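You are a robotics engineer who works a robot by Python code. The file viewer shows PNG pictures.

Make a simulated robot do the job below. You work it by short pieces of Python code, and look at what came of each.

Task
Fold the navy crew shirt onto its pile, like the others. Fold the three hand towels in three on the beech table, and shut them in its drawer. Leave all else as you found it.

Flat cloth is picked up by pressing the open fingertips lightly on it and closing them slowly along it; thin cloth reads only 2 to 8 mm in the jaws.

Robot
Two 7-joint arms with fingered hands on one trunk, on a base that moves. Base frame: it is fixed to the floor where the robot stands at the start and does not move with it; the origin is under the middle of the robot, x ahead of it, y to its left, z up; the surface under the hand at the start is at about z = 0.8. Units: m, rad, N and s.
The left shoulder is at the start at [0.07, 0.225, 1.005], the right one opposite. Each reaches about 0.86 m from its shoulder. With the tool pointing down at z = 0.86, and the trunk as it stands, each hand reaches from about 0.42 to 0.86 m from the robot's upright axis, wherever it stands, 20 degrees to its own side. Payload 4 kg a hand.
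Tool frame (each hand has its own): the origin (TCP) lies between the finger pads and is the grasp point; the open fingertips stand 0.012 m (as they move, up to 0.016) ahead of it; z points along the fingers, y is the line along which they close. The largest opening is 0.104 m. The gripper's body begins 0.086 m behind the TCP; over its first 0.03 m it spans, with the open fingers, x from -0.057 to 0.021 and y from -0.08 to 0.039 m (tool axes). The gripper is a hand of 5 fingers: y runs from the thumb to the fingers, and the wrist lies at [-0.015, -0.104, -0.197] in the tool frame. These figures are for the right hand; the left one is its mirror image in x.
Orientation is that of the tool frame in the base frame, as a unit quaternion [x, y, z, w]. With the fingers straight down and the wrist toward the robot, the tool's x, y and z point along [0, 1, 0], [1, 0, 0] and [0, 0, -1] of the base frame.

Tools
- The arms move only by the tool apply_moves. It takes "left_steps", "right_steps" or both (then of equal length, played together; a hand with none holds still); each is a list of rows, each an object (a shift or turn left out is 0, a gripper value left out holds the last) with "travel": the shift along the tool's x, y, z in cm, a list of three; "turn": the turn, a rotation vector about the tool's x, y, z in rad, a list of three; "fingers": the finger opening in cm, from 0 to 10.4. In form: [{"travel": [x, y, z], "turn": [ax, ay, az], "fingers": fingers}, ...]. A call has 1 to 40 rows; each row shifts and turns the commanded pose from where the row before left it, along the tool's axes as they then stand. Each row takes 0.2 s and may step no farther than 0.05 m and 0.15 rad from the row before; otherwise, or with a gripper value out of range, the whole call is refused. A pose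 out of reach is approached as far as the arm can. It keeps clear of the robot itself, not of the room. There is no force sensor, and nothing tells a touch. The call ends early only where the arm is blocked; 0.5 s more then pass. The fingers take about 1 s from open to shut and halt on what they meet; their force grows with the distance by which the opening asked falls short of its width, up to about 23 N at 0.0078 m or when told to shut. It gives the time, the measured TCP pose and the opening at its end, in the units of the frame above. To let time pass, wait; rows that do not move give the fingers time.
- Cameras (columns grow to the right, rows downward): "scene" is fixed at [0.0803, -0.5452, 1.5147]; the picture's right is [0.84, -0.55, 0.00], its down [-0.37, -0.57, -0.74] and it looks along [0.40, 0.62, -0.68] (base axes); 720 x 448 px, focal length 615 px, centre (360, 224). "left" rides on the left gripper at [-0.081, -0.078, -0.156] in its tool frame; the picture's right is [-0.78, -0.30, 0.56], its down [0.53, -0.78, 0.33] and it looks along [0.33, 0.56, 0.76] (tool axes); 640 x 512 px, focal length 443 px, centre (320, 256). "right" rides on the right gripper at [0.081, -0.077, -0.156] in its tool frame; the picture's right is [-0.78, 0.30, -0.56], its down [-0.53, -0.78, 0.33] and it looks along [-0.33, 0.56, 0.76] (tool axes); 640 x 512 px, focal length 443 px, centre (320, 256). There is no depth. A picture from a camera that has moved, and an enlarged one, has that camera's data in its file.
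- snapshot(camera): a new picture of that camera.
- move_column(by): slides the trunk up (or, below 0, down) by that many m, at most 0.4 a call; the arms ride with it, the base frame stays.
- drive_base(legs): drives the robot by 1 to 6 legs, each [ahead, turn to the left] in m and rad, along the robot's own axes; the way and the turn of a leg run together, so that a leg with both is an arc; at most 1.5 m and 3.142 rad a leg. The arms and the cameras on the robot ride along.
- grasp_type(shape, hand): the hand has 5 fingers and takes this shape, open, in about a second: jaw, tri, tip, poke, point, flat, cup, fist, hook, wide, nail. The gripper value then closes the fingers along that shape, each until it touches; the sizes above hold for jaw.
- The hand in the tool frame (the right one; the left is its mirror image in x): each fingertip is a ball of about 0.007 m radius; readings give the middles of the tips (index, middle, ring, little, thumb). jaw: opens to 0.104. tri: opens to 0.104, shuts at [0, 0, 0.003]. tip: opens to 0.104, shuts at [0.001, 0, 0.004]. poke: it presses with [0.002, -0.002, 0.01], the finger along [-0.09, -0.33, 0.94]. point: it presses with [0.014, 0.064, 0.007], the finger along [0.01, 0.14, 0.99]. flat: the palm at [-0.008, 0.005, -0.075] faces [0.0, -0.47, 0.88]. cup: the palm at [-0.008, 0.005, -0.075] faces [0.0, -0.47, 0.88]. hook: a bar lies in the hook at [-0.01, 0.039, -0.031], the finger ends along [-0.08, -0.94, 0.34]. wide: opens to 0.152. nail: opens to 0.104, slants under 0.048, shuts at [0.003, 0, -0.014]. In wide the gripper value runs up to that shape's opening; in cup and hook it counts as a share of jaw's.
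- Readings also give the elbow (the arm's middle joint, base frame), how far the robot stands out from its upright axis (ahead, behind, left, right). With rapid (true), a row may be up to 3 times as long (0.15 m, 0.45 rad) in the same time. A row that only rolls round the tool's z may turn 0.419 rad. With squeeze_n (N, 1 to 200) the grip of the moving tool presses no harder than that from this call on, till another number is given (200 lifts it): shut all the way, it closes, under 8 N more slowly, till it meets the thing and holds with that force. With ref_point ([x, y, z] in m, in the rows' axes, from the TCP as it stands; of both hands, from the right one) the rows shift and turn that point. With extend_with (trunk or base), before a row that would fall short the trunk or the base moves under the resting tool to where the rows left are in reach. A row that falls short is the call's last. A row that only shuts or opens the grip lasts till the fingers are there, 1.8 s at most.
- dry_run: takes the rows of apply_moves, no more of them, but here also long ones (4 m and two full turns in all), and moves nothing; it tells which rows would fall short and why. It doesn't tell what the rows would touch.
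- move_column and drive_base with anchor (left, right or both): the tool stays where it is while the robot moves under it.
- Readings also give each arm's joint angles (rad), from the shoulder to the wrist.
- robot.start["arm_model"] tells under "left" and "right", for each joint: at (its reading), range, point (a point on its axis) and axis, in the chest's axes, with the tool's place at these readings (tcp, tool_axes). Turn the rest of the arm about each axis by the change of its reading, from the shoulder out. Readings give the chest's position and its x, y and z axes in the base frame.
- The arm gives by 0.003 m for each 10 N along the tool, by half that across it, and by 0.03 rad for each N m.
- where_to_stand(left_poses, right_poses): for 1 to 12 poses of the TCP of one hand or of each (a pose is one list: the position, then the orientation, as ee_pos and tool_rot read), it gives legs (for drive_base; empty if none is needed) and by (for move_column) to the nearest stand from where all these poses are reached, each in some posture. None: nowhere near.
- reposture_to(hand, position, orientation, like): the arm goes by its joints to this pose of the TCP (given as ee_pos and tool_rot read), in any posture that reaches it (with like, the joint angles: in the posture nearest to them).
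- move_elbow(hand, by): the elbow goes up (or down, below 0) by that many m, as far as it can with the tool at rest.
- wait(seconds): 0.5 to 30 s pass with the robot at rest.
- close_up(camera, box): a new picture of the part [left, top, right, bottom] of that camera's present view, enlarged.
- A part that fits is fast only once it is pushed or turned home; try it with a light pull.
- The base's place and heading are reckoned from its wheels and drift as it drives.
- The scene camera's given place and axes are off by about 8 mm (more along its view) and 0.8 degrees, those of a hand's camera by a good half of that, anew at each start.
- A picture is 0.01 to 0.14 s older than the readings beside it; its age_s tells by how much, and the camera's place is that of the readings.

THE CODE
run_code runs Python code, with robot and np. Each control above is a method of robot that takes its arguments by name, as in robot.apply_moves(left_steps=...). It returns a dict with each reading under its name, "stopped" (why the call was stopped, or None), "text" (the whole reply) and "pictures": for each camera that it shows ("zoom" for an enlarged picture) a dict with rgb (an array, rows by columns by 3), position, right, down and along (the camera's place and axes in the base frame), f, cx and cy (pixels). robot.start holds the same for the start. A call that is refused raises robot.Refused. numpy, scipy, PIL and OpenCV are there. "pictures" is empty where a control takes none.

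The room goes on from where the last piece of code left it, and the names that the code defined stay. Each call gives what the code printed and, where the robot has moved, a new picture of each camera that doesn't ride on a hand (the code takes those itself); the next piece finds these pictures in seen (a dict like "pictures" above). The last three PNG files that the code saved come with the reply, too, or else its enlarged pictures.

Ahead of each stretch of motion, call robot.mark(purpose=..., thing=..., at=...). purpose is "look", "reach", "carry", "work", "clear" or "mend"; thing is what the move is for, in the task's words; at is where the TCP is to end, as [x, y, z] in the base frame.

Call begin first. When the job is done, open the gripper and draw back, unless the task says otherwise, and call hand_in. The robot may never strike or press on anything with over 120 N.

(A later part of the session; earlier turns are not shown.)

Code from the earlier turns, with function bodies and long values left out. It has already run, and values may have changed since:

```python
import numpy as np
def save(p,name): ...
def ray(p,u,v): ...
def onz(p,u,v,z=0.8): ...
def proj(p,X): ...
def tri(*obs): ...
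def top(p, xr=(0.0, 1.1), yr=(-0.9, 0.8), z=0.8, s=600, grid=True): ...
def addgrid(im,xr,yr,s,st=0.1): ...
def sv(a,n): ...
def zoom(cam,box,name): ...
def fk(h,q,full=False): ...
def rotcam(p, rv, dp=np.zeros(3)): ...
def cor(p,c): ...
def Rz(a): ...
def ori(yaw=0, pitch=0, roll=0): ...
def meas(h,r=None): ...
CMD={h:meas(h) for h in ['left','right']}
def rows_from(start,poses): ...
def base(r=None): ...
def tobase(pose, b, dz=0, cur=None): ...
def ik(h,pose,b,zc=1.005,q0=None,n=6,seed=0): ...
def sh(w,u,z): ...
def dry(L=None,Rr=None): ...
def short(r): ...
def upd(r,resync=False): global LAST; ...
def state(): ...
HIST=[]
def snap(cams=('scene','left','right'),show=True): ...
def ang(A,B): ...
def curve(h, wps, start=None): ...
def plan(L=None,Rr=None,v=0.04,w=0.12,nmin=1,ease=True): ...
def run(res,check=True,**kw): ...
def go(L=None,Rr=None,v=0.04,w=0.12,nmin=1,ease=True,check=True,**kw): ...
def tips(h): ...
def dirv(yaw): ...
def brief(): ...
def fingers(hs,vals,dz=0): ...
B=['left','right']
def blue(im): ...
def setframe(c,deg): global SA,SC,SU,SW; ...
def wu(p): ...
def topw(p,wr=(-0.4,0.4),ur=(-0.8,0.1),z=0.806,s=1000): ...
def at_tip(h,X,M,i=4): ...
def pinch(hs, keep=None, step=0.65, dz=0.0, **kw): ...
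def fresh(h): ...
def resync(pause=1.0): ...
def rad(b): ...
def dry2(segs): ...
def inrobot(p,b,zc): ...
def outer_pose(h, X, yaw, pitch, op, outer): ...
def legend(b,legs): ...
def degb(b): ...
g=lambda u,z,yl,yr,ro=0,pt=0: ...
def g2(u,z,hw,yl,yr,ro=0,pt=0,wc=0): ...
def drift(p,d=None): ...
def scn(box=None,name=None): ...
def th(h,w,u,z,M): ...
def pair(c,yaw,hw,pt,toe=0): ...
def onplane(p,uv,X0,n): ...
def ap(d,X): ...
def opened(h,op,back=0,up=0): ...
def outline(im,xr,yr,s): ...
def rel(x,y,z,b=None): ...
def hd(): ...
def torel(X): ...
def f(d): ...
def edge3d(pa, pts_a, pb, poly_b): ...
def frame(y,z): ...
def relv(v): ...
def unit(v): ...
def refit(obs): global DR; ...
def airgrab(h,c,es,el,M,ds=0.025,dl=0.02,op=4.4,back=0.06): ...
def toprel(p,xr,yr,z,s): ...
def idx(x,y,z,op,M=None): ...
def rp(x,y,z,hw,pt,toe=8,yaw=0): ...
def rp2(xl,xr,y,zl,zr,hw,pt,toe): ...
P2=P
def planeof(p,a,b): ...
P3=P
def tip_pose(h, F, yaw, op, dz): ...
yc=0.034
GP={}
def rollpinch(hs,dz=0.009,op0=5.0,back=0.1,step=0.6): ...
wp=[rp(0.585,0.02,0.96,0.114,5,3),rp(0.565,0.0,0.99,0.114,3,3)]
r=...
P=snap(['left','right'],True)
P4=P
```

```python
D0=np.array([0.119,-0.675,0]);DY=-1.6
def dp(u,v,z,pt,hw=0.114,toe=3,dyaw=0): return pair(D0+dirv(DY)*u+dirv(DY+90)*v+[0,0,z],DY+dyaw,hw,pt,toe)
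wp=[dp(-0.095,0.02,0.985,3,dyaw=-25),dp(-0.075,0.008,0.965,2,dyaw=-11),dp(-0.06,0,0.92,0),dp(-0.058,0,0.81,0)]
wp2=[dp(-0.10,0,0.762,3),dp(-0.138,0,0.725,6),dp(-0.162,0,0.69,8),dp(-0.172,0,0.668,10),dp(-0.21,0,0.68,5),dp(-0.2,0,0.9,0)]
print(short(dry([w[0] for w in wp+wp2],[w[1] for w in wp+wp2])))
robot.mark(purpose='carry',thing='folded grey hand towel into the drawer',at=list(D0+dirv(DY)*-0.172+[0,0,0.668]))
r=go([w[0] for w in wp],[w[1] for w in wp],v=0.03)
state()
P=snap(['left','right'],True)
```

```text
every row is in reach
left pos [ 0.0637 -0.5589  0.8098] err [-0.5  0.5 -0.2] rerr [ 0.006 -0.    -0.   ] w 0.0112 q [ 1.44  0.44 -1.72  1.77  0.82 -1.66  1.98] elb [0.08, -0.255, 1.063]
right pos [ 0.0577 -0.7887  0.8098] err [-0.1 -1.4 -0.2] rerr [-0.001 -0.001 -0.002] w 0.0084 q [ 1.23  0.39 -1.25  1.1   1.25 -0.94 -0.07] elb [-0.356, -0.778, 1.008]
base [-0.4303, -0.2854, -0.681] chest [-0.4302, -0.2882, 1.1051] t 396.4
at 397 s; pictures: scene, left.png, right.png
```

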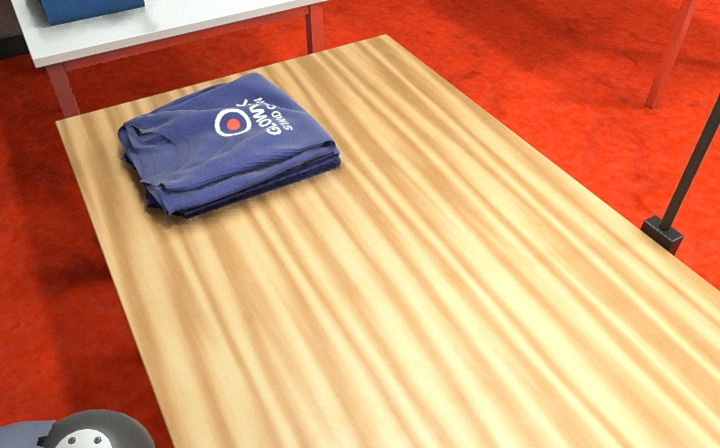

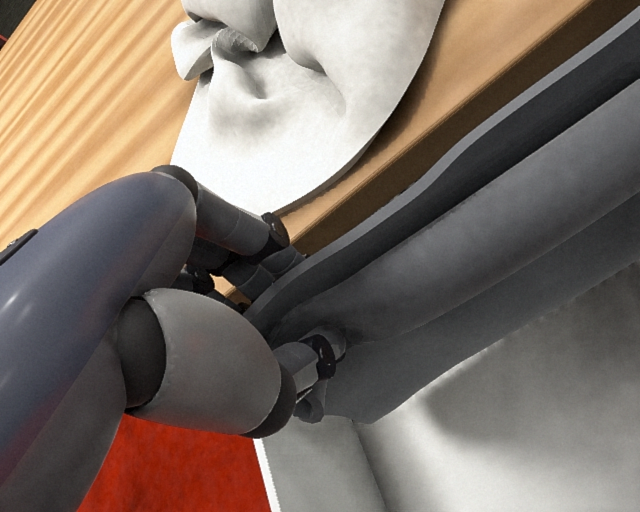

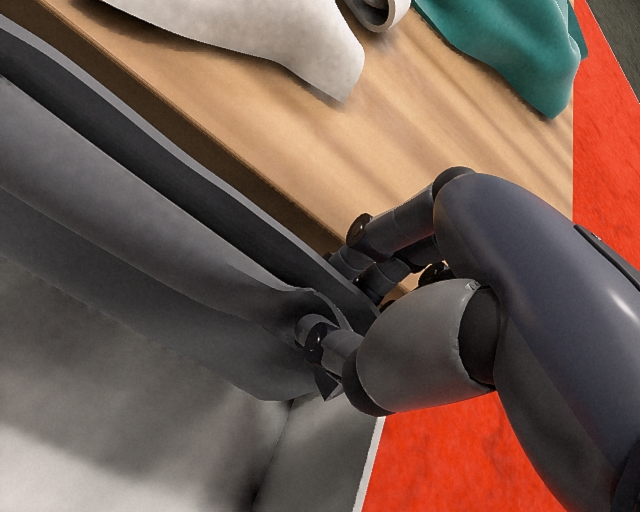

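```python
P5=P
def dfr(X): 
    d=np.array(X)-D0;return np.round([d@dirv(DY),d@dirv(DY+90),X[2]],4)
Xa,na=planeof(P4['left'],(405,447),(505,505))
for uv in [(352,425),(388,510)]: print('Lfloor',dfr(onplane(P['left'],uv,Xa,na)))
Xa,na=planeof(P4['right'],(245,395),(260,510))
for uv in [(290,408),(252,510)]: print('Rfloor',dfr(onplane(P['right'],uv,Xa,na)))
Xa,na=planeof(P4['right'],(296,403),(319,510))
for uv in [(378,420),(354,510)]: print('Rtop',dfr(onplane(P['right'],uv,Xa,na)))
for z in (0.645,0.655):
    print(z,[dfr(onz(P[h],*uv,z)) for h,uv in (('left',(352,425)),('left',(388,510)),('right',(290,408)),('right',(252,510)))])
print([dfr(onz(P[h],*uv,0.755)) for h,uv in (('left',(261,440)),('left',(277,510)),('right',(378,420)),('right',(354,510)))])
print([dfr(onz(P[h],*uv,0.8)) for h,uv in (('left',(290,240)),('left',(590,2)),('right',(72,2)),('right',(340,235)))])
```

```text
Lfloor [-0.0544  0.1912  0.6626]
Lfloor [-0.1132  0.1902  0.6608]
Rfloor [-0.1582 -0.0093  1.0235]
Rfloor [-0.1504  0.0236  1.0886]
Rtop [-0.0609 -0.1807  0.7782]
Rtop [-0.1037 -0.1834  0.7747]
0.645 [array([-0.0494,  0.2002,  0.645 ]), array([-0.1118,  0.1982,  0.645 ]), array([-0.036 , -0.1966,  0.645 ]), array([-0.1104, -0.1981,  0.645 ])]
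0.655 [array([-0.0522,  0.195 ,  0.655 ]), array([-0.1127,  0.1932,  0.655 ]), array([-0.0392, -0.1917,  0.655 ]), array([-0.1114, -0.1931,  0.655 ])]
[array([-0.0619,  0.2021,  0.755 ]), array([-0.0989,  0.2037,  0.755 ]), array([-0.0511, -0.1984,  0.755 ]), array([-0.1   , -0.1985,  0.755 ])]
[array([0.0042, 0.1148, 0.8   ]), array([ 0.003 , -0.0513,  0.8   ]), array([0.014 , 0.0457, 0.8   ]), array([ 0.0041, -0.1103,  0.8   ])]
at 397 s; pictures: none, as the robot has not moved
```

```python
wp2=[dp(-0.066,0,0.785,1),dp(-0.10,0,0.76,3),dp(-0.138,0,0.725,6),dp(-0.162,0,0.693,9),dp(-0.172,0,0.673,12)]
r=go([w[0] for w in wp2],[w[1] for w in wp2],v=0.02)
brief();state()
P=snap(['left','right'],True)
```

```text
l cmdz 0.6730 err [-1.1  0.2  0.4] rerr [-1.  1. -1.] w 0.0112 tipz [0.6659 0.6656 0.6666 0.6654] tooltipz [3.7 3.7 1.7 0.1]
r cmdz 0.6730 err [-1.3 -1.3  1.1] rerr [-5.  2. -5.] w 0.0083 tipz [0.6655 0.6649 0.6692 0.6668] tooltipz [ 5.   5.2 -0.5 -0.2]
left pos [-0.0508 -0.556   0.6734] err [-1.1  0.2  0.4] rerr [-0.001  0.001 -0.001] w 0.0112 q [ 1.15  0.13 -1.97  1.69  0.48 -1.83  2.38] elb [0.013, -0.328, 0.963]
right pos [-0.0574 -0.7855  0.6741] err [-1.3 -1.3  1.1] rerr [-0.005  0.002 -0.005] w 0.0083 q [ 0.84  0.73 -1.26  1.45  1.06 -0.45 -0.  ] elb [-0.497, -0.79, 0.936]
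base [-0.4303, -0.2854, -0.681] chest [-0.4305, -0.2881, 1.1042] t 400.0
at 400 s; pictures: scene, left.png, right.png
```

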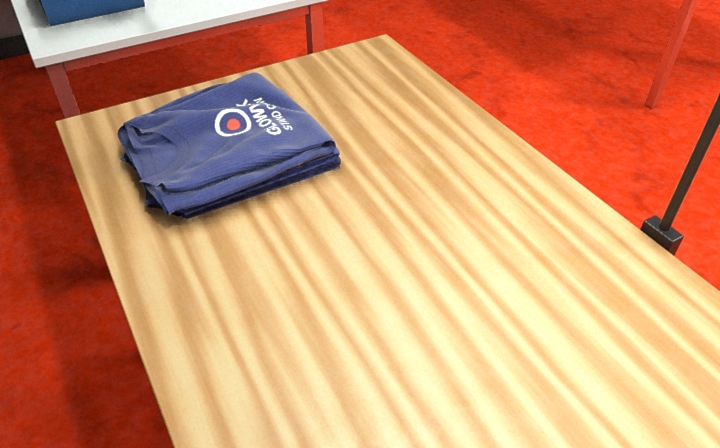

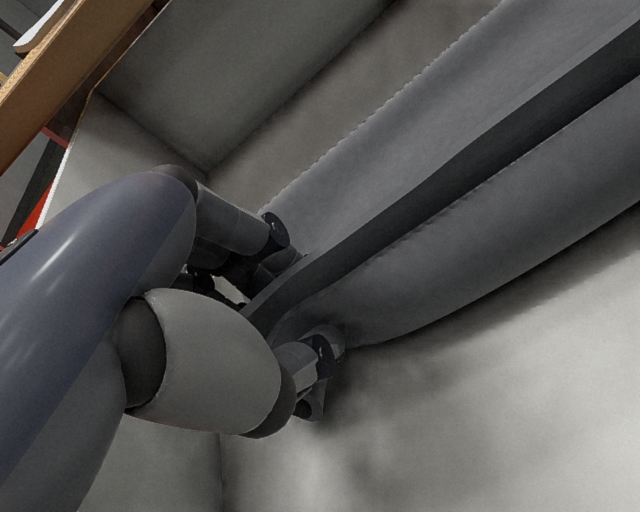

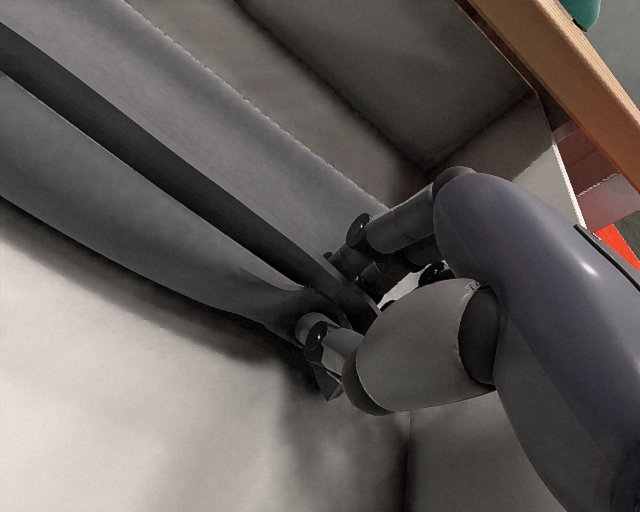

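```python
robot.mark(purpose='clear',thing='folded grey hand towel',at=list(D0+dirv(DY)*-0.195+[0,0,0.80]))
a=dp(-0.184,0,0.674,8);b_=dp(-0.196,0,0.676,6);c=dp(-0.20,0,0.71,4);d=dp(-0.19,0,0.80,0)
r=go([(*a[0],3.2),(*b_[0],5.6)],[(*a[1],3.2),(*b_[1],5.6)],v=0.008,ease=False)
if r: r=go([(*c[0],5.6),(*d[0],5.0)],[(*c[1],5.6),(*d[1],5.0)],v=0.025)
brief()
P=snap(['left','right'],True)
```

```text
l cmdz 0.8000 err [ 0.  -0.2 -0.3] rerr [-1.  4. -2.] w 0.0498 tipz [0.7889 0.7882 0.7921 0.7904] tooltipz [3.7 4.3 0.4 2.4]
r cmdz 0.8000 err [-1.  -1.2  0. ] rerr [ 0. -3.  1.] w 0.0508 tipz [0.7895 0.7894 0.7931 0.7896] tooltipz [3.6 3.7 0.  3.3]
at 403 s; pictures: scene, left.png, right.png
```

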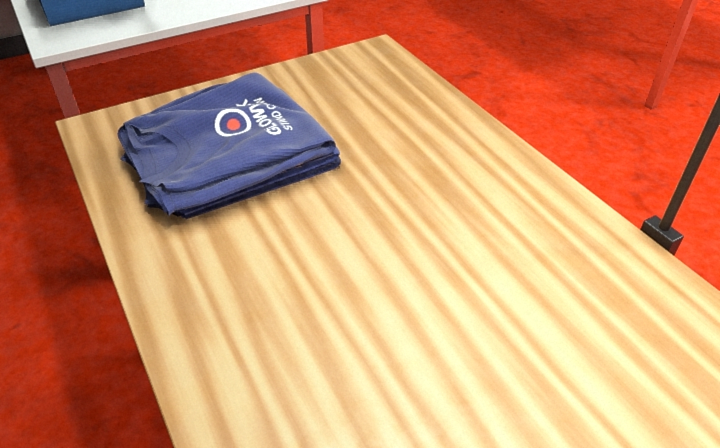

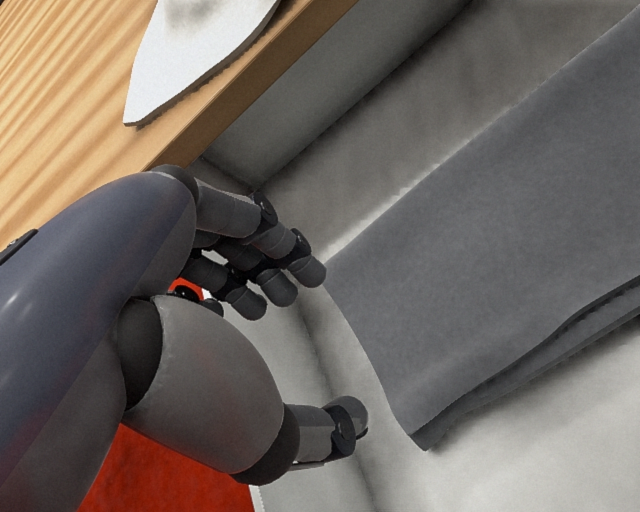

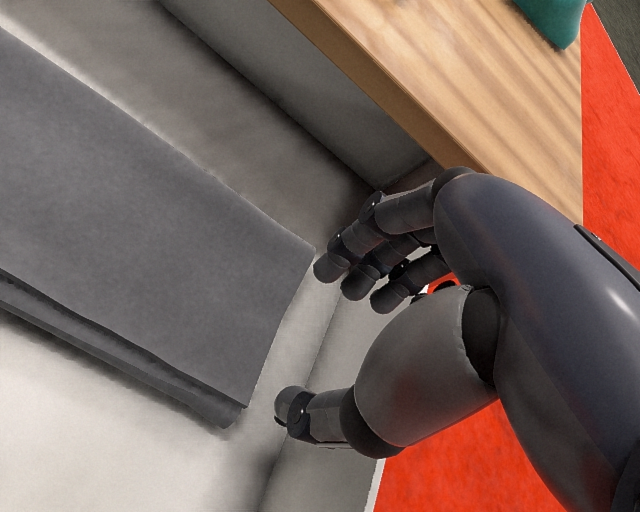

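```python
P6=P
print([dfr(onz(P[h],*uv,z)) for h,uv,z in (('left',(325,266),0.668),('left',(424,451),0.66),('left',(638,5),0.668),('right',(315,248),0.668),('right',(224,429),0.66),('right',(2,310),0.66))])
print(np.round(onz(P['left'],124,123,0.804),4))
sv(top(P3['left'],(0.08,0.48),(-0.88,-0.42),0.81,1800),'a.png')
sv(top(P5['left'],(0.08,0.48),(-0.88,-0.42),0.81,1800),'b.png')
save(HIST[0]['right'],'c.png')
```

```text
[array([-0.0683,  0.1504,  0.668 ]), array([-0.2259,  0.1444,  0.66  ]), array([-0.0508, -0.131 ,  0.668 ]), array([-0.0516, -0.1463,  0.668 ]), array([-0.211 , -0.1443,  0.66  ]), array([-0.2122,  0.004 ,  0.66  ])]
[ 0.1953 -0.4719  0.804 ]
at 403 s; pictures: a.png, b.png, c.png
```

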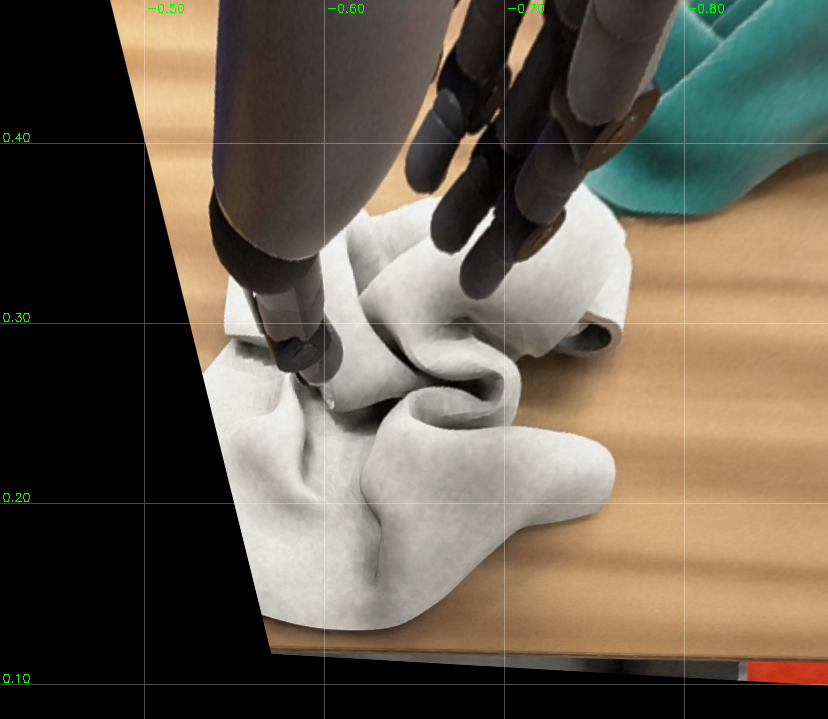

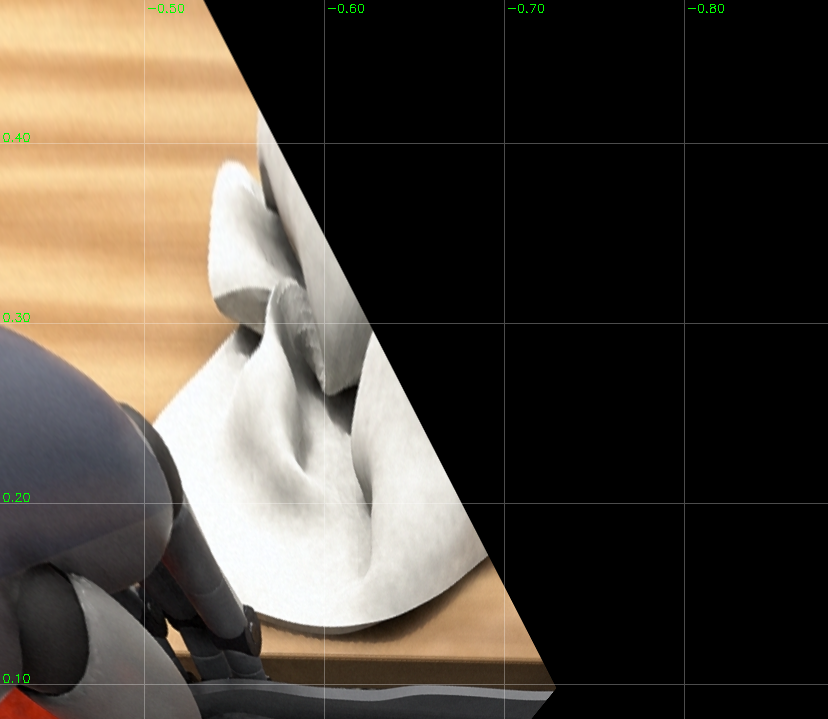

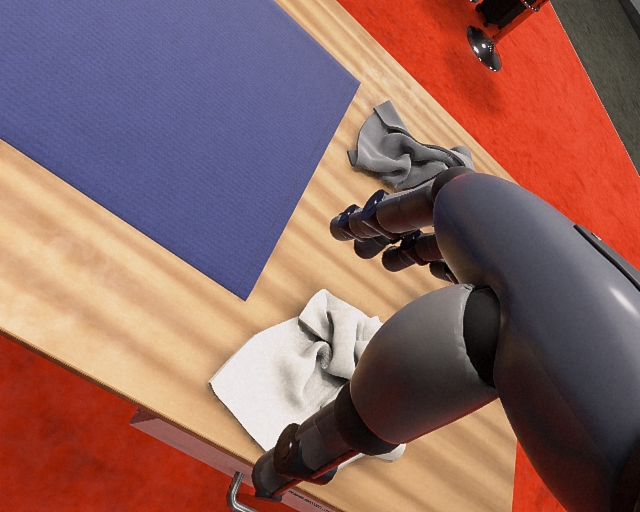

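```python
from PIL import Image
def crop(p,box,name,k=4):
    im=Image.fromarray(np.asarray(p['rgb']).astype(np.uint8)).crop(box);im=im.resize((im.width*k,im.height*k),Image.BICUBIC);im.save(name)
crop(P5['right'],(90,0,430,130),'a.png',3)
crop(P2['right'],(170,70,400,230),'b.png',4)
crop(HIST[22]['right'],(0,0,200,280),'c.png',3)
X=tri((P5['right'],345,103),(P4['right'],150,104))
print(X)
```

```text
(array([ 0.19722092, -0.75338284,  0.80605242]), [array([-2.4, -0.4]), array([ 1.6, -0.4])])
at 403 s; pictures: a.png, b.png, c.png
```

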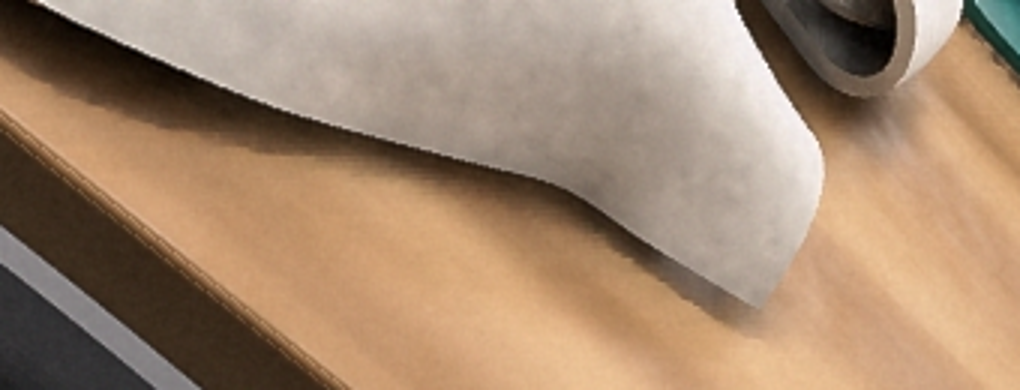

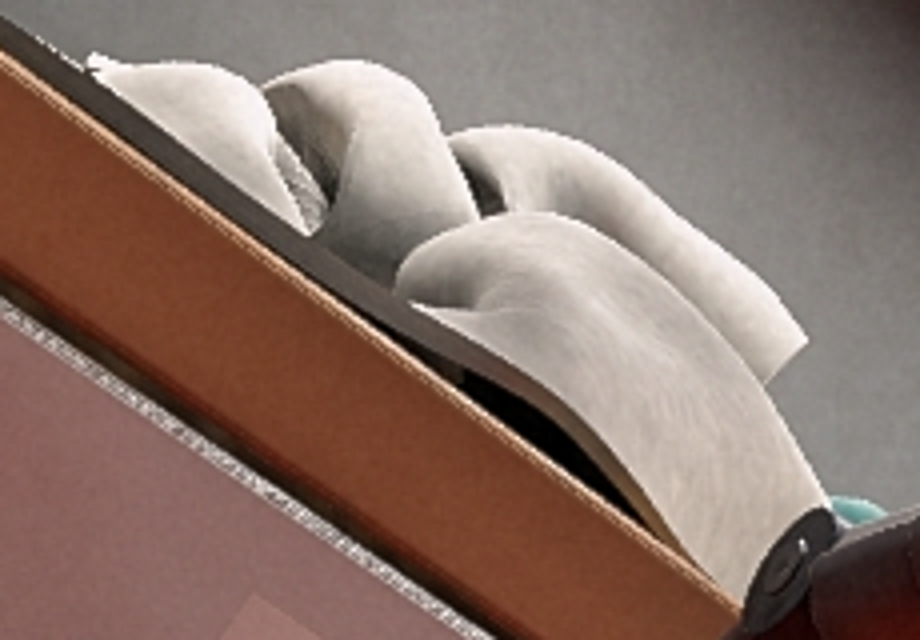

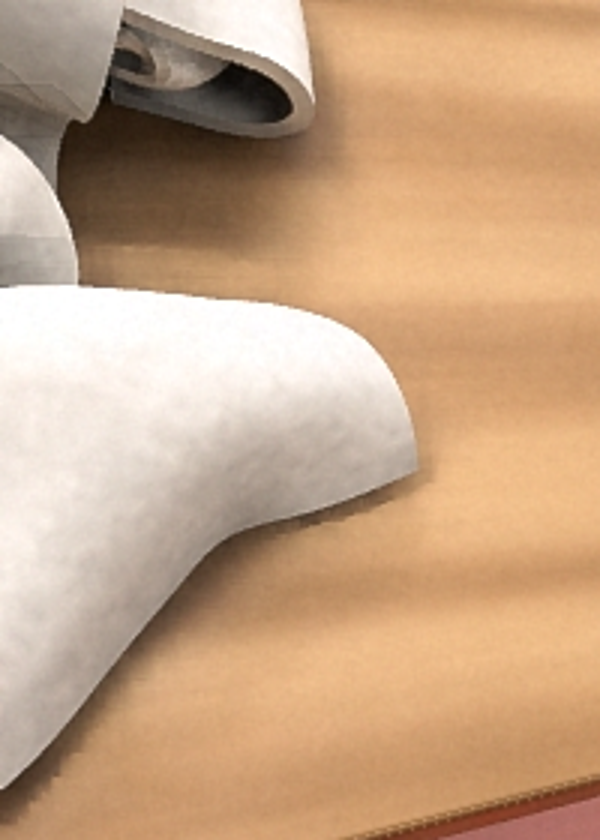

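```python
# front view (same odometry as P3): lower outline of the near edge, and ridge
for uv in [(560,385),(610,440),(660,510),(700,575),(480,340),(440,315)]:
    u,v=170+uv[0]/4,70+uv[1]/4
    print(uv,[np.round(onplane(P2['right'],(u,v),np.array([x,0,0]),np.array([1.,0,0])),3) for x in (0.135,0.16,0.19)])
for uv in [(530,212),(650,255),(760,380),(820,490)]:
    u,v=170+uv[0]/4,70+uv[1]/4
    print('ridge',uv,[np.round(onplane(P2['right'],(u,v),np.array([x,0,0]),np.array([1.,0,0])),3) for x in (0.21,0.23)])
crop(P3['left'],(380,150,640,512),'a.png',3)
crop(P5['right'],(90,0,430,130),'b.png',3)
```

```text
(560, 385) [array([ 0.135, -0.641,  0.812]), array([ 0.16 , -0.647,  0.814]), array([ 0.19 , -0.654,  0.816])]
(610, 440) [array([ 0.135, -0.652,  0.81 ]), array([ 0.16 , -0.659,  0.812]), array([ 0.19 , -0.668,  0.814])]
(660, 510) [array([ 0.135, -0.666,  0.806]), array([ 0.16 , -0.674,  0.807]), array([ 0.19 , -0.684,  0.809])]
(700, 575) [array([ 0.135, -0.678,  0.801]), array([ 0.16 , -0.687,  0.802]), array([ 0.19 , -0.698,  0.804])]
(480, 340) [array([ 0.135, -0.627,  0.81 ]), array([ 0.16 , -0.631,  0.812]), array([ 0.19 , -0.637,  0.814])]
(440, 315) [array([ 0.135, -0.62 ,  0.809]), array([ 0.16 , -0.623,  0.811]), array([ 0.19 , -0.628,  0.813])]
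ridge (530, 212) [array([ 0.21 , -0.634,  0.841]), array([ 0.23 , -0.637,  0.844])]
ridge (650, 255) [array([ 0.21 , -0.658,  0.849]), array([ 0.23 , -0.663,  0.852])]
ridge (760, 380) [array([ 0.21 , -0.691,  0.844]), array([ 0.23 , -0.698,  0.847])]
ridge (820, 490) [array([ 0.21 , -0.716,  0.834]), array([ 0.23 , -0.724,  0.836])]
at 403 s; pictures: a.png, b.png
```

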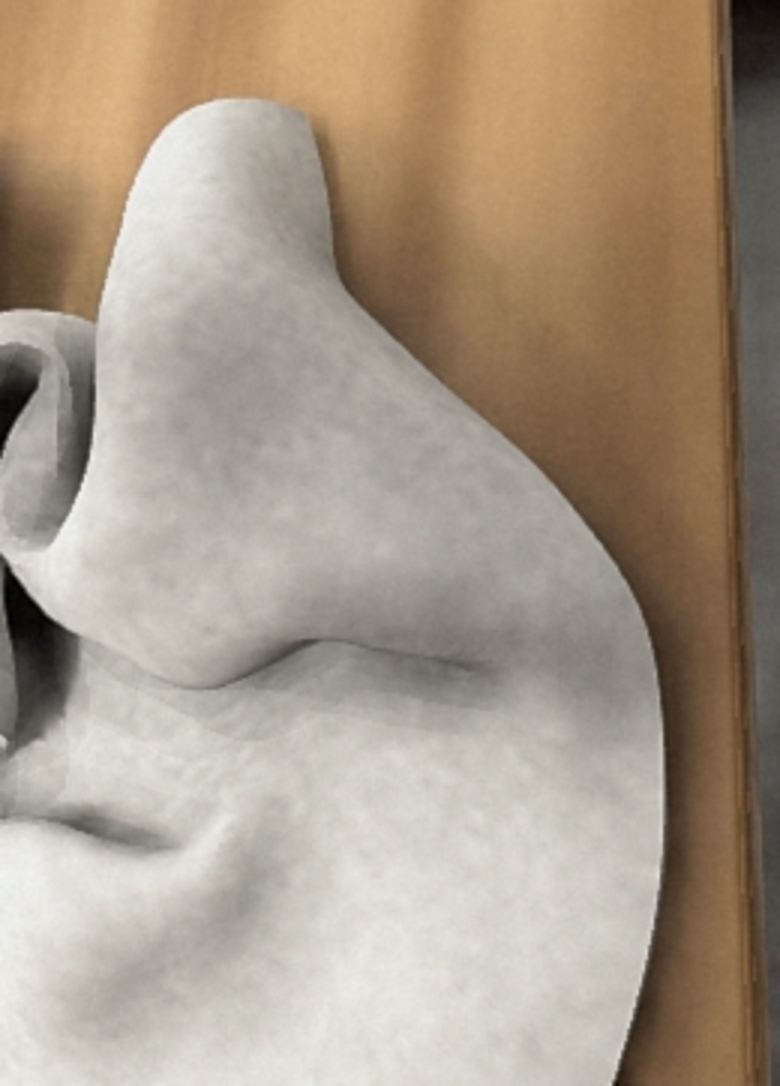

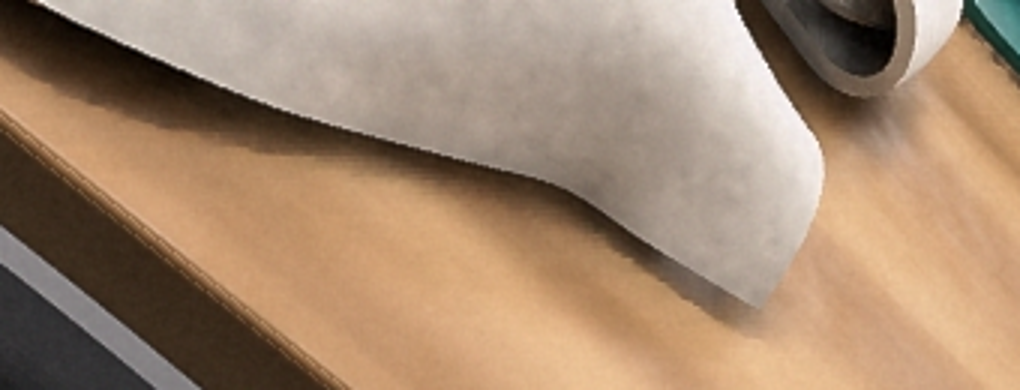

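```python
for uv in [(124,123),(165,100),(215,67),(260,27),(128,85),(140,40),(160,2)]: print(uv,np.round(onz(P6['left'],*uv,0.804),4))
A=onz(P6['left'],124,123,0.804)
es=unit(onz(P6['left'],200,77,0.804)-A);el=np.array([-es[1],es[0],0]);print(es,el,np.degrees(np.arctan2(el[1],el[0])))
yawA=np.degrees(np.arctan2(el[1],el[0]))
pA,MA=outer_pose('left',A*[1,1,0]+0.030*es-0.011*el+[0,0,0.806],yawA,3.5,4.6,'thumb')
Lw=[(np.array([-0.04,-0.55,0.865]),ori(-12,2),4.6),(np.array([0.10,-0.515,0.875]),ori(yawA+8,3),4.6),(pA+[0,0,0.04],MA,4.6)]
Rw=[(np.array([-0.05,-0.78,0.865]),ori(-2,6),4.6),(np.array([0.05,-0.77,0.88]),ori(-6,14),4.6),(np.array([0.12,-0.765,0.875]),ori(-8,22),4.0)]
robot.mark(purpose='reach',thing='corners of the white hand towel',at=list(pA))
r=go(Lw,Rw,v=0.035)
brief();state()
P=snap(['left','right'],True)
```

```text
(124, 123) [ 0.1953 -0.4719  0.804 ]
(165, 100) [ 0.1705 -0.5175  0.804 ]
(215, 67) [ 0.1497 -0.5662  0.804 ]
(260, 27) [ 0.1427 -0.6076  0.804 ]
(128, 85) [ 0.2385 -0.4848  0.804 ]
(140, 40) [ 0.2835 -0.5102  0.804 ]
(160, 2) [ 0.306  -0.5437  0.804 ]
[-0.4435876  -0.89623102  0.        ] [ 0.89623102 -0.4435876   0.        ] -26.333008981347273
l cmdz 0.8506 err [ 0.2  1.1 -0.7] rerr [1. 1. 6.] w 0.0464 tipz [0.8406 0.8411 0.8454 0.838 ] tooltipz [ 4.1  3.6 -0.6  3.1]
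r cmdz 0.8750 err [-0.3 -1.5  0. ] rerr [-1.  5. -3.] w 0.0398 tipz [0.8738 0.8753 0.878  0.8546] tooltipz [4.7 3.4 0.5 3.3]
left pos [ 0.199  -0.506   0.8499] err [ 0.2  1.1 -0.7] rerr [0.001 0.001 0.006] w 0.0464 q [ 1.71  0.78 -1.96  1.74  0.88 -1.08  1.47] elb [0.095, -0.145, 1.133]
right pos [ 0.1197 -0.7665  0.875 ] err [-0.3 -1.5  0. ] rerr [-0.001  0.005 -0.003] w 0.0398 q [ 1.17  0.38 -1.16  1.28  0.8  -0.71  0.39] elb [-0.36, -0.773, 0.99]
base [-0.4303, -0.2854, -0.681] chest [-0.4302, -0.2881, 1.1055] t 406.9
at 407 s; pictures: scene, left.png, right.png
```

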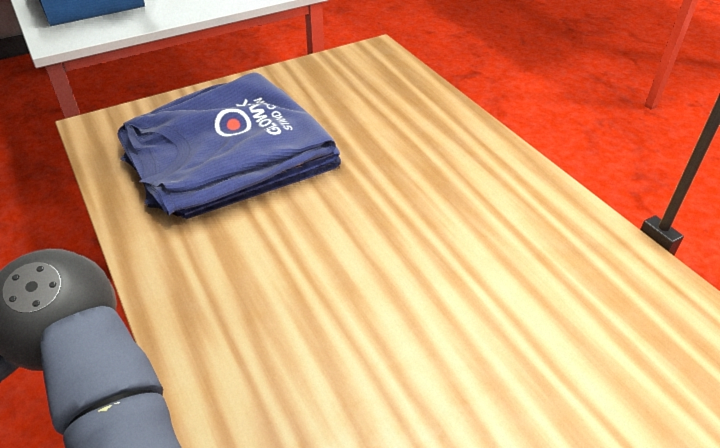

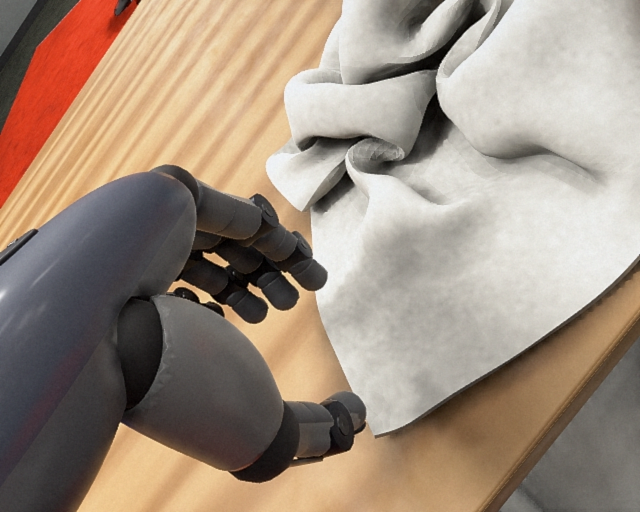

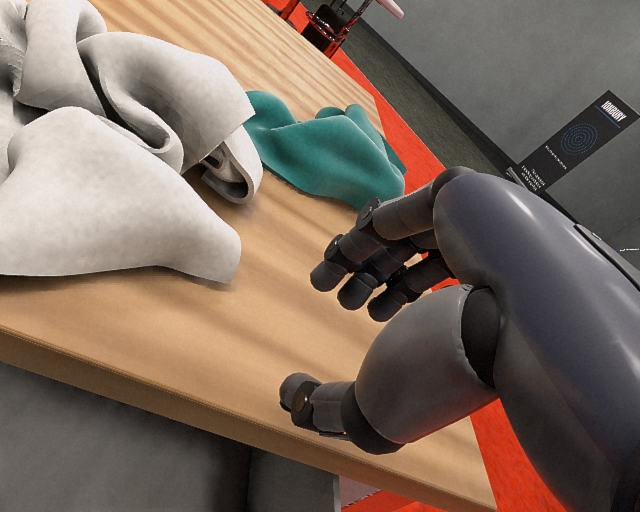

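```python
P7=P
for uv in [(375,434),(420,415),(460,388),(540,335),(350,388),(318,308)]: print(uv,np.round(onz(P['left'],*uv,0.804),4))
print(tri((P['left'],375,434),(P6['left'],124,123)))
print(tri((P['right'],230,283),(P5['right'],345,103),(P4['right'],150,104)))
A=onz(P['left'],375,434,0.804)
es=unit(onz(P['left'],460,388,0.804)-A);el=np.array([-es[1],es[0],0]);yawA=np.degrees(np.arctan2(el[1],el[0]));print(yawA)
pA,MA=outer_pose('left',A*[1,1,0]+0.034*es-0.012*el+[0,0,0.806],yawA,3.2,4.6,'thumb')
r=go([(pA,MA,4.6)],None,v=0.02)
brief()
P=snap(['left'],True)
```

```text
(375, 434) [ 0.175 -0.481  0.804]
(420, 415) [ 0.1634 -0.5022  0.804 ]
(460, 388) [ 0.1563 -0.5229  0.804 ]
(540, 335) [ 0.1431 -0.5607  0.804 ]
(350, 388) [ 0.2    -0.4876  0.804 ]
(318, 308) [ 0.2476 -0.5067  0.804 ]
(array([ 0.16974833, -0.48406492,  0.8151765 ]), [array([-0.3,  0.9]), array([ 0.3, -0.5])])
(array([ 0.19700125, -0.75340465,  0.80735874]), [array([-1.9,  1.9]), array([-1.2, -1.5]), array([ 2. , -1.1])])
-24.08157837262123
l cmdz 0.8105 err [0.2 0.9 3.5] rerr [0. 1. 3.] w 0.0457 tipz [0.8045 0.8051 0.8093 0.8031] tooltipz [ 4.1  3.6 -0.6  2.3]
r cmdz 0.8750 err [-0.6 -0.9  0.6] rerr [-4.  2. -4.] w 0.0398 tipz [0.8744 0.876  0.8787 0.8552] tooltipz [4.7 3.4 0.5 3.3]
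at 408 s; pictures: scene, left.png
```

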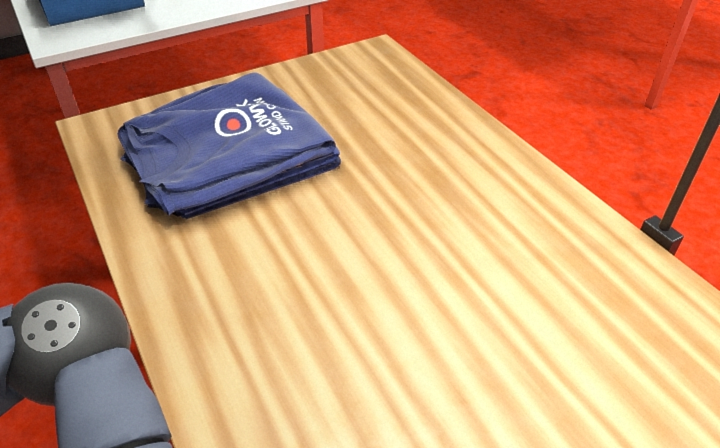

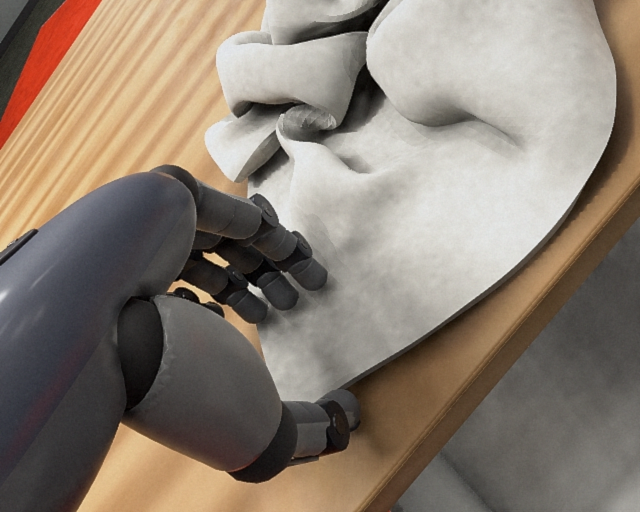

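```python
p,M=CMD['left']
GP['left']=(p+M@[0.0025,0.030,0.0042],yawA)
print(GP['left'])
robot.mark(purpose='work',thing='pinch a corner of the white hand towel',at=list(p))
r=rollpinch(['left'],dz=0.0035,op0=4.6)
brief()
P=snap(['left'],True);zoom('left',[210,210,430,440],'zl.png')
```

```text
(array([ 0.20599756, -0.52933809,  0.80795147]), np.float64(-24.08157837262123))
l cmdz 0.8096 err [-0.9 -0.2  3.2] rerr [-6. -3. -1.] w 0.0114 tipz [0.805  0.8051 0.8067 0.8071] tooltipz [ 4.3  3.6  0.9 -1.5]
r cmdz 0.8750 err [-0.9 -1.1  0.5] rerr [-1.  2. -3.] w 0.0398 tipz [0.8744 0.8759 0.8786 0.8551] tooltipz [4.7 3.4 0.5 3.3]
at 410 s; pictures: scene, left.png, zl.png
```

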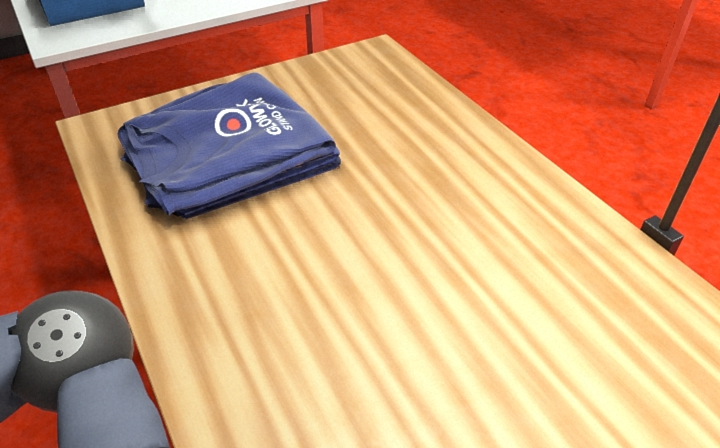

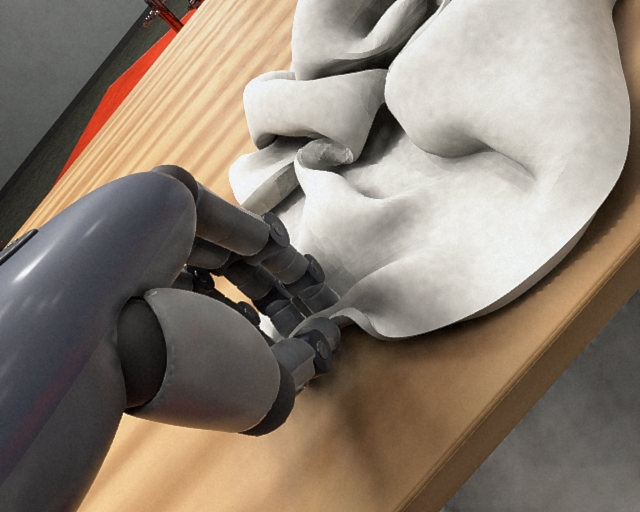

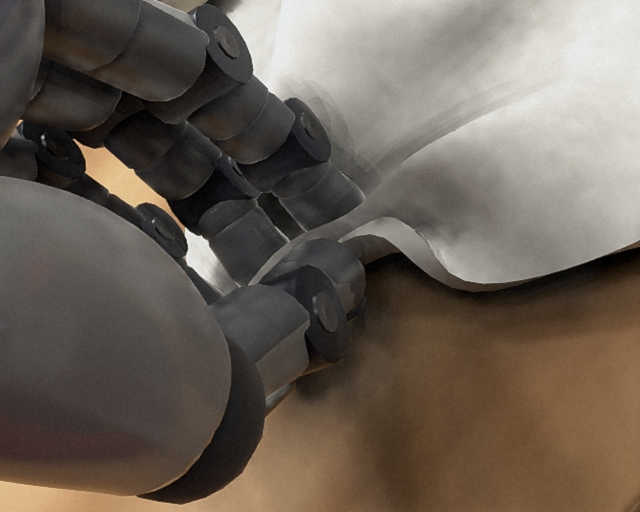

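```python
p,M=CMD['left']
robot.mark(purpose='work',thing='lift a corner of the white hand towel',at=list(p+[-0.02,0.02,0.07]))
r=go([(p+[-0.002,0.002,0.02],ori(yawA+2,14)),(p+[-0.02,0.02,0.07],ori(yawA+10,20))],None,v=0.015)
brief()
P=snap(['left','right'],True)
```

```text
l cmdz 0.8796 err [-0.7  1.1  0.1] rerr [-1. -0.  5.] w 0.0070 tipz [0.8729 0.873  0.8741 0.8737] tooltipz [ 5.2  4.   0.3 -1.4]
r cmdz 0.8750 err [-0.1 -1.4  0. ] rerr [-1.  5. -3.] w 0.0398 tipz [0.8738 0.8753 0.878  0.8546] tooltipz [4.7 3.4 0.5 3.3]
at 413 s; pictures: scene, left.png, right.png
```

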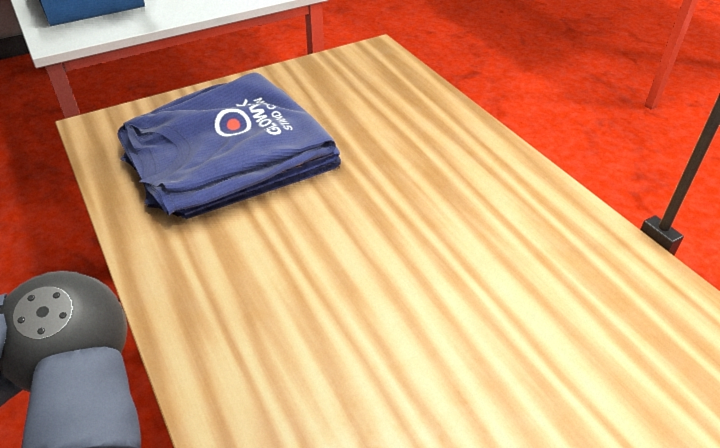

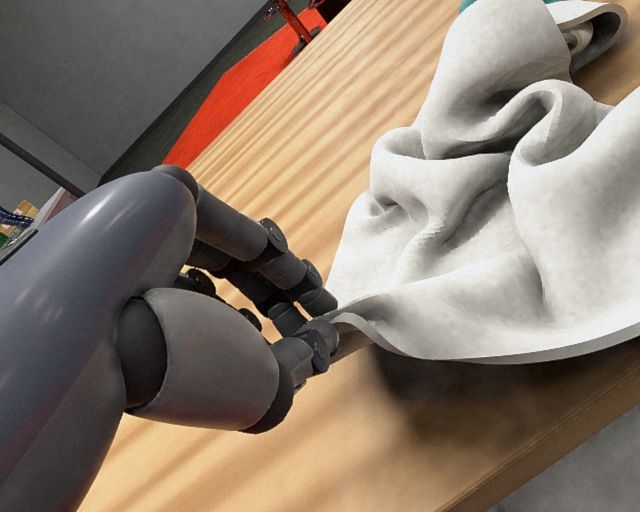

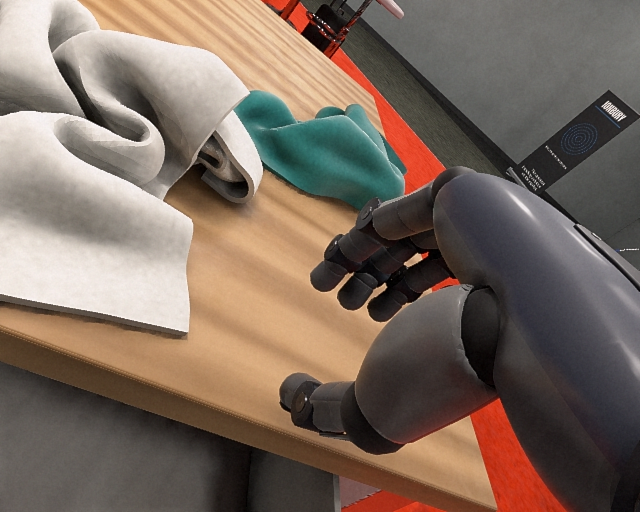

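```python
for uv in [(188,332),(120,318),(60,306),(2,295),(187,270),(193,222)]: print(uv,np.round(onz(P['right'],*uv,0.805),4))
zoom('right',[0,180,240,372],'zr.png')
Bc=onz(P['right'],188,332,0.805)
es=unit(onz(P['right'],90,312,0.805)-Bc);el=np.array([es[1],-es[0],0]);yawB=np.degrees(np.arctan2(el[1],el[0]));print(yawB)
pB,MB=outer_pose('right',Bc*[1,1,0]+0.032*es-0.012*el+[0,0,0.8055],yawB,3.6,5.0,'thumb');print(pB,CMD['left'][0])
print(short(dry(None,[(pB+[0,0,0.03],MB),(pB,MB)])))
```

```text
(188, 332) [ 0.1538 -0.7357  0.805 ]
(120, 318) [ 0.1464 -0.7012  0.805 ]
(60, 306) [ 0.1406 -0.6755  0.805 ]
(2, 295) [ 0.1356 -0.6541  0.805 ]
(187, 270) [ 0.1959 -0.7269  0.805 ]
(193, 222) [ 0.2391 -0.7228  0.805 ]
12.298467831610745
[ 0.1663379  -0.70025585  0.81030377] [ 0.17018499 -0.50500922  0.87962863]
every row is in reach
at 413 s; pictures: scene, zr.png
```

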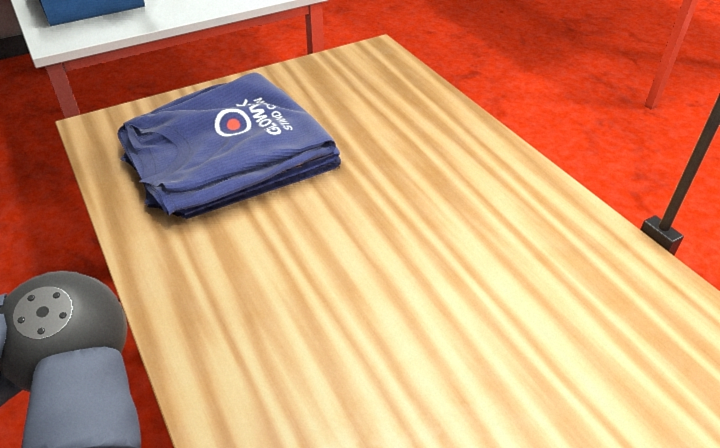

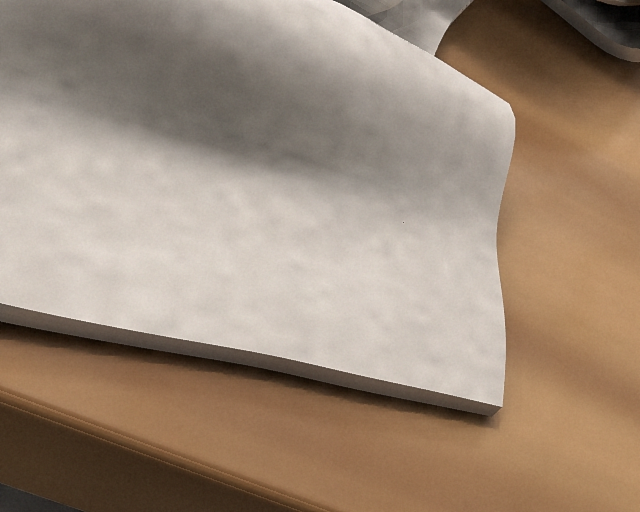

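```python
robot.mark(purpose='reach',thing='other corner of the white hand towel',at=list(pB))
r=go(None,[(pB+[-0.008,-0.008,0.028],ori(yawB-3,7),5.0),(pB,MB,5.0)],v=0.025)
brief()
P=snap(['right'],False);save(P['right'],'a.png')
if r:
    p,M=CMD['right'];GP['right']=(p+M@[-0.0025,0.032,0.0042],yawB)
    print(GP['right'])
```

```text
l cmdz 0.8796 err [-1.   1.1  0.3] rerr [-0. -0.  3.] w 0.0053 tipz [0.8731 0.8731 0.8736 0.8739] tooltipz [ 5.2  3.8  0.9 -1.4]
r cmdz 0.8103 err [ 1.6 -1.1  5.3] rerr [ -2. -10.   2.] w 0.0490 tipz [0.807  0.807  0.8111 0.8026] tooltipz [3.8 3.8 0.  3.6]
(array([ 0.19833202, -0.69583962,  0.80812136]), np.float64(12.298467831610745))
at 415 s; pictures: scene, a.png
```

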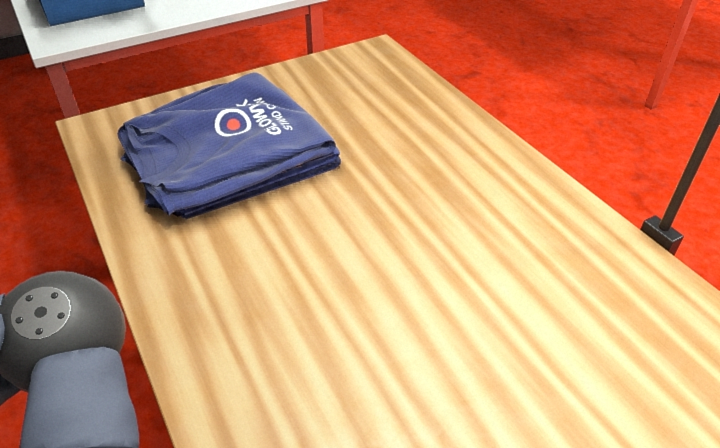

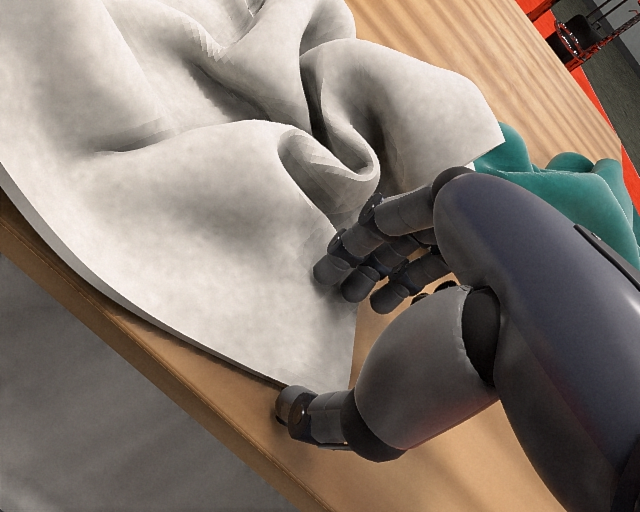

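```python
GP['right']=(GP['right'][0]+[0,0,0.002],yawB)
robot.mark(purpose='work',thing='pinch the other corner of the white hand towel',at=list(CMD['right'][0]))
r=rollpinch(['right'],dz=0.0045,op0=5.0)
brief()
P=snap(['right'],True);zoom('right',[220,210,440,440],'zr.png')
```

```text
l cmdz 0.8796 err [-0.8  1.6  0.5] rerr [-0. -0.  3.] w 0.0053 tipz [0.8733 0.8733 0.8738 0.8741] tooltipz [ 5.2  3.8  0.9 -1.4]
r cmdz 0.8112 err [ 1.  -0.2  4.3] rerr [-1. -2.  4.] w 0.0056 tipz [0.8075 0.8083 0.8091 0.8099] tooltipz [ 3.6  3.3  0.9 -1.7]
at 418 s; pictures: scene, right.png, zr.png
```

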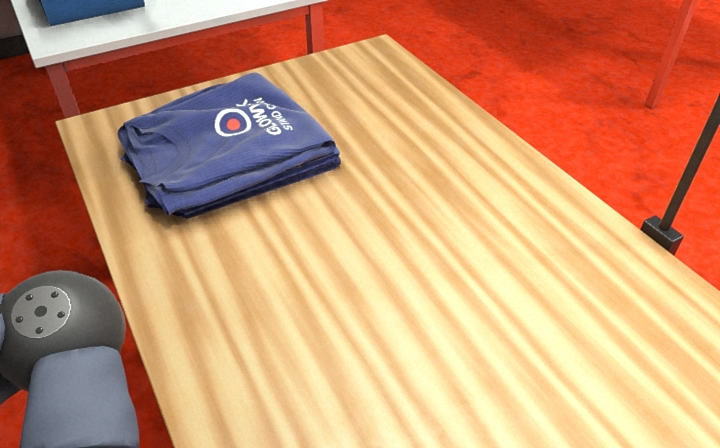

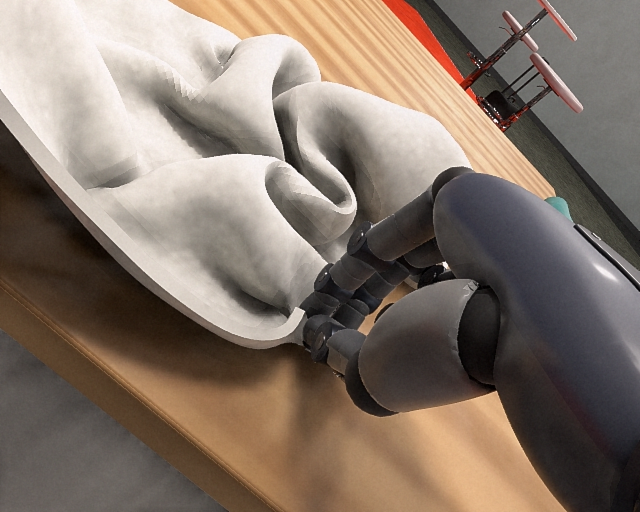

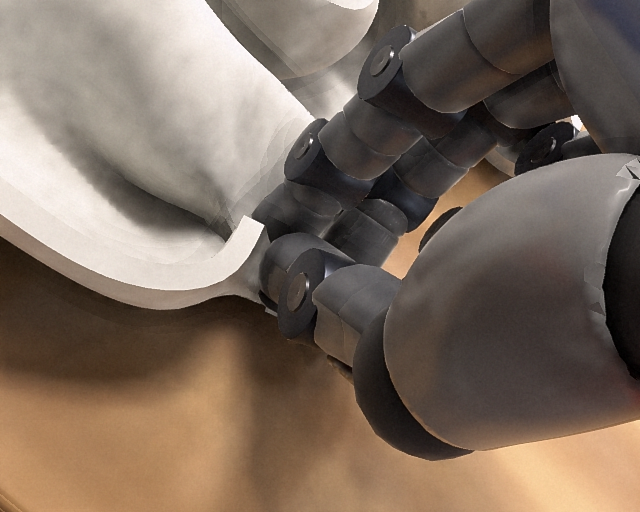

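```python
p,M=CMD['right']
robot.mark(purpose='work',thing='lift the white hand towel by two corners',at=[0.16,-0.72,0.88])
r=go(None,[(p+[-0.002,-0.002,0.02],ori(yawB,16)),(np.array([0.16,-0.718,0.878]),ori(6,20))],v=0.015)
brief()
P=snap(['left','right'],True)
```

```text
l cmdz 0.8796 err [-0.1  1.  -0.1] rerr [0. 3. 2.] w 0.0053 tipz [0.8726 0.8726 0.8732 0.8735] tooltipz [ 5.2  3.8  0.9 -1.4]
r cmdz 0.8780 err [ 0.7 -1.1  0.3] rerr [-1. -1. -3.] w 0.0022 tipz [0.8706 0.8711 0.8722 0.8707] tooltipz [3.7 3.7 0.  0.3]
at 420 s; pictures: scene, left.png, right.png
```

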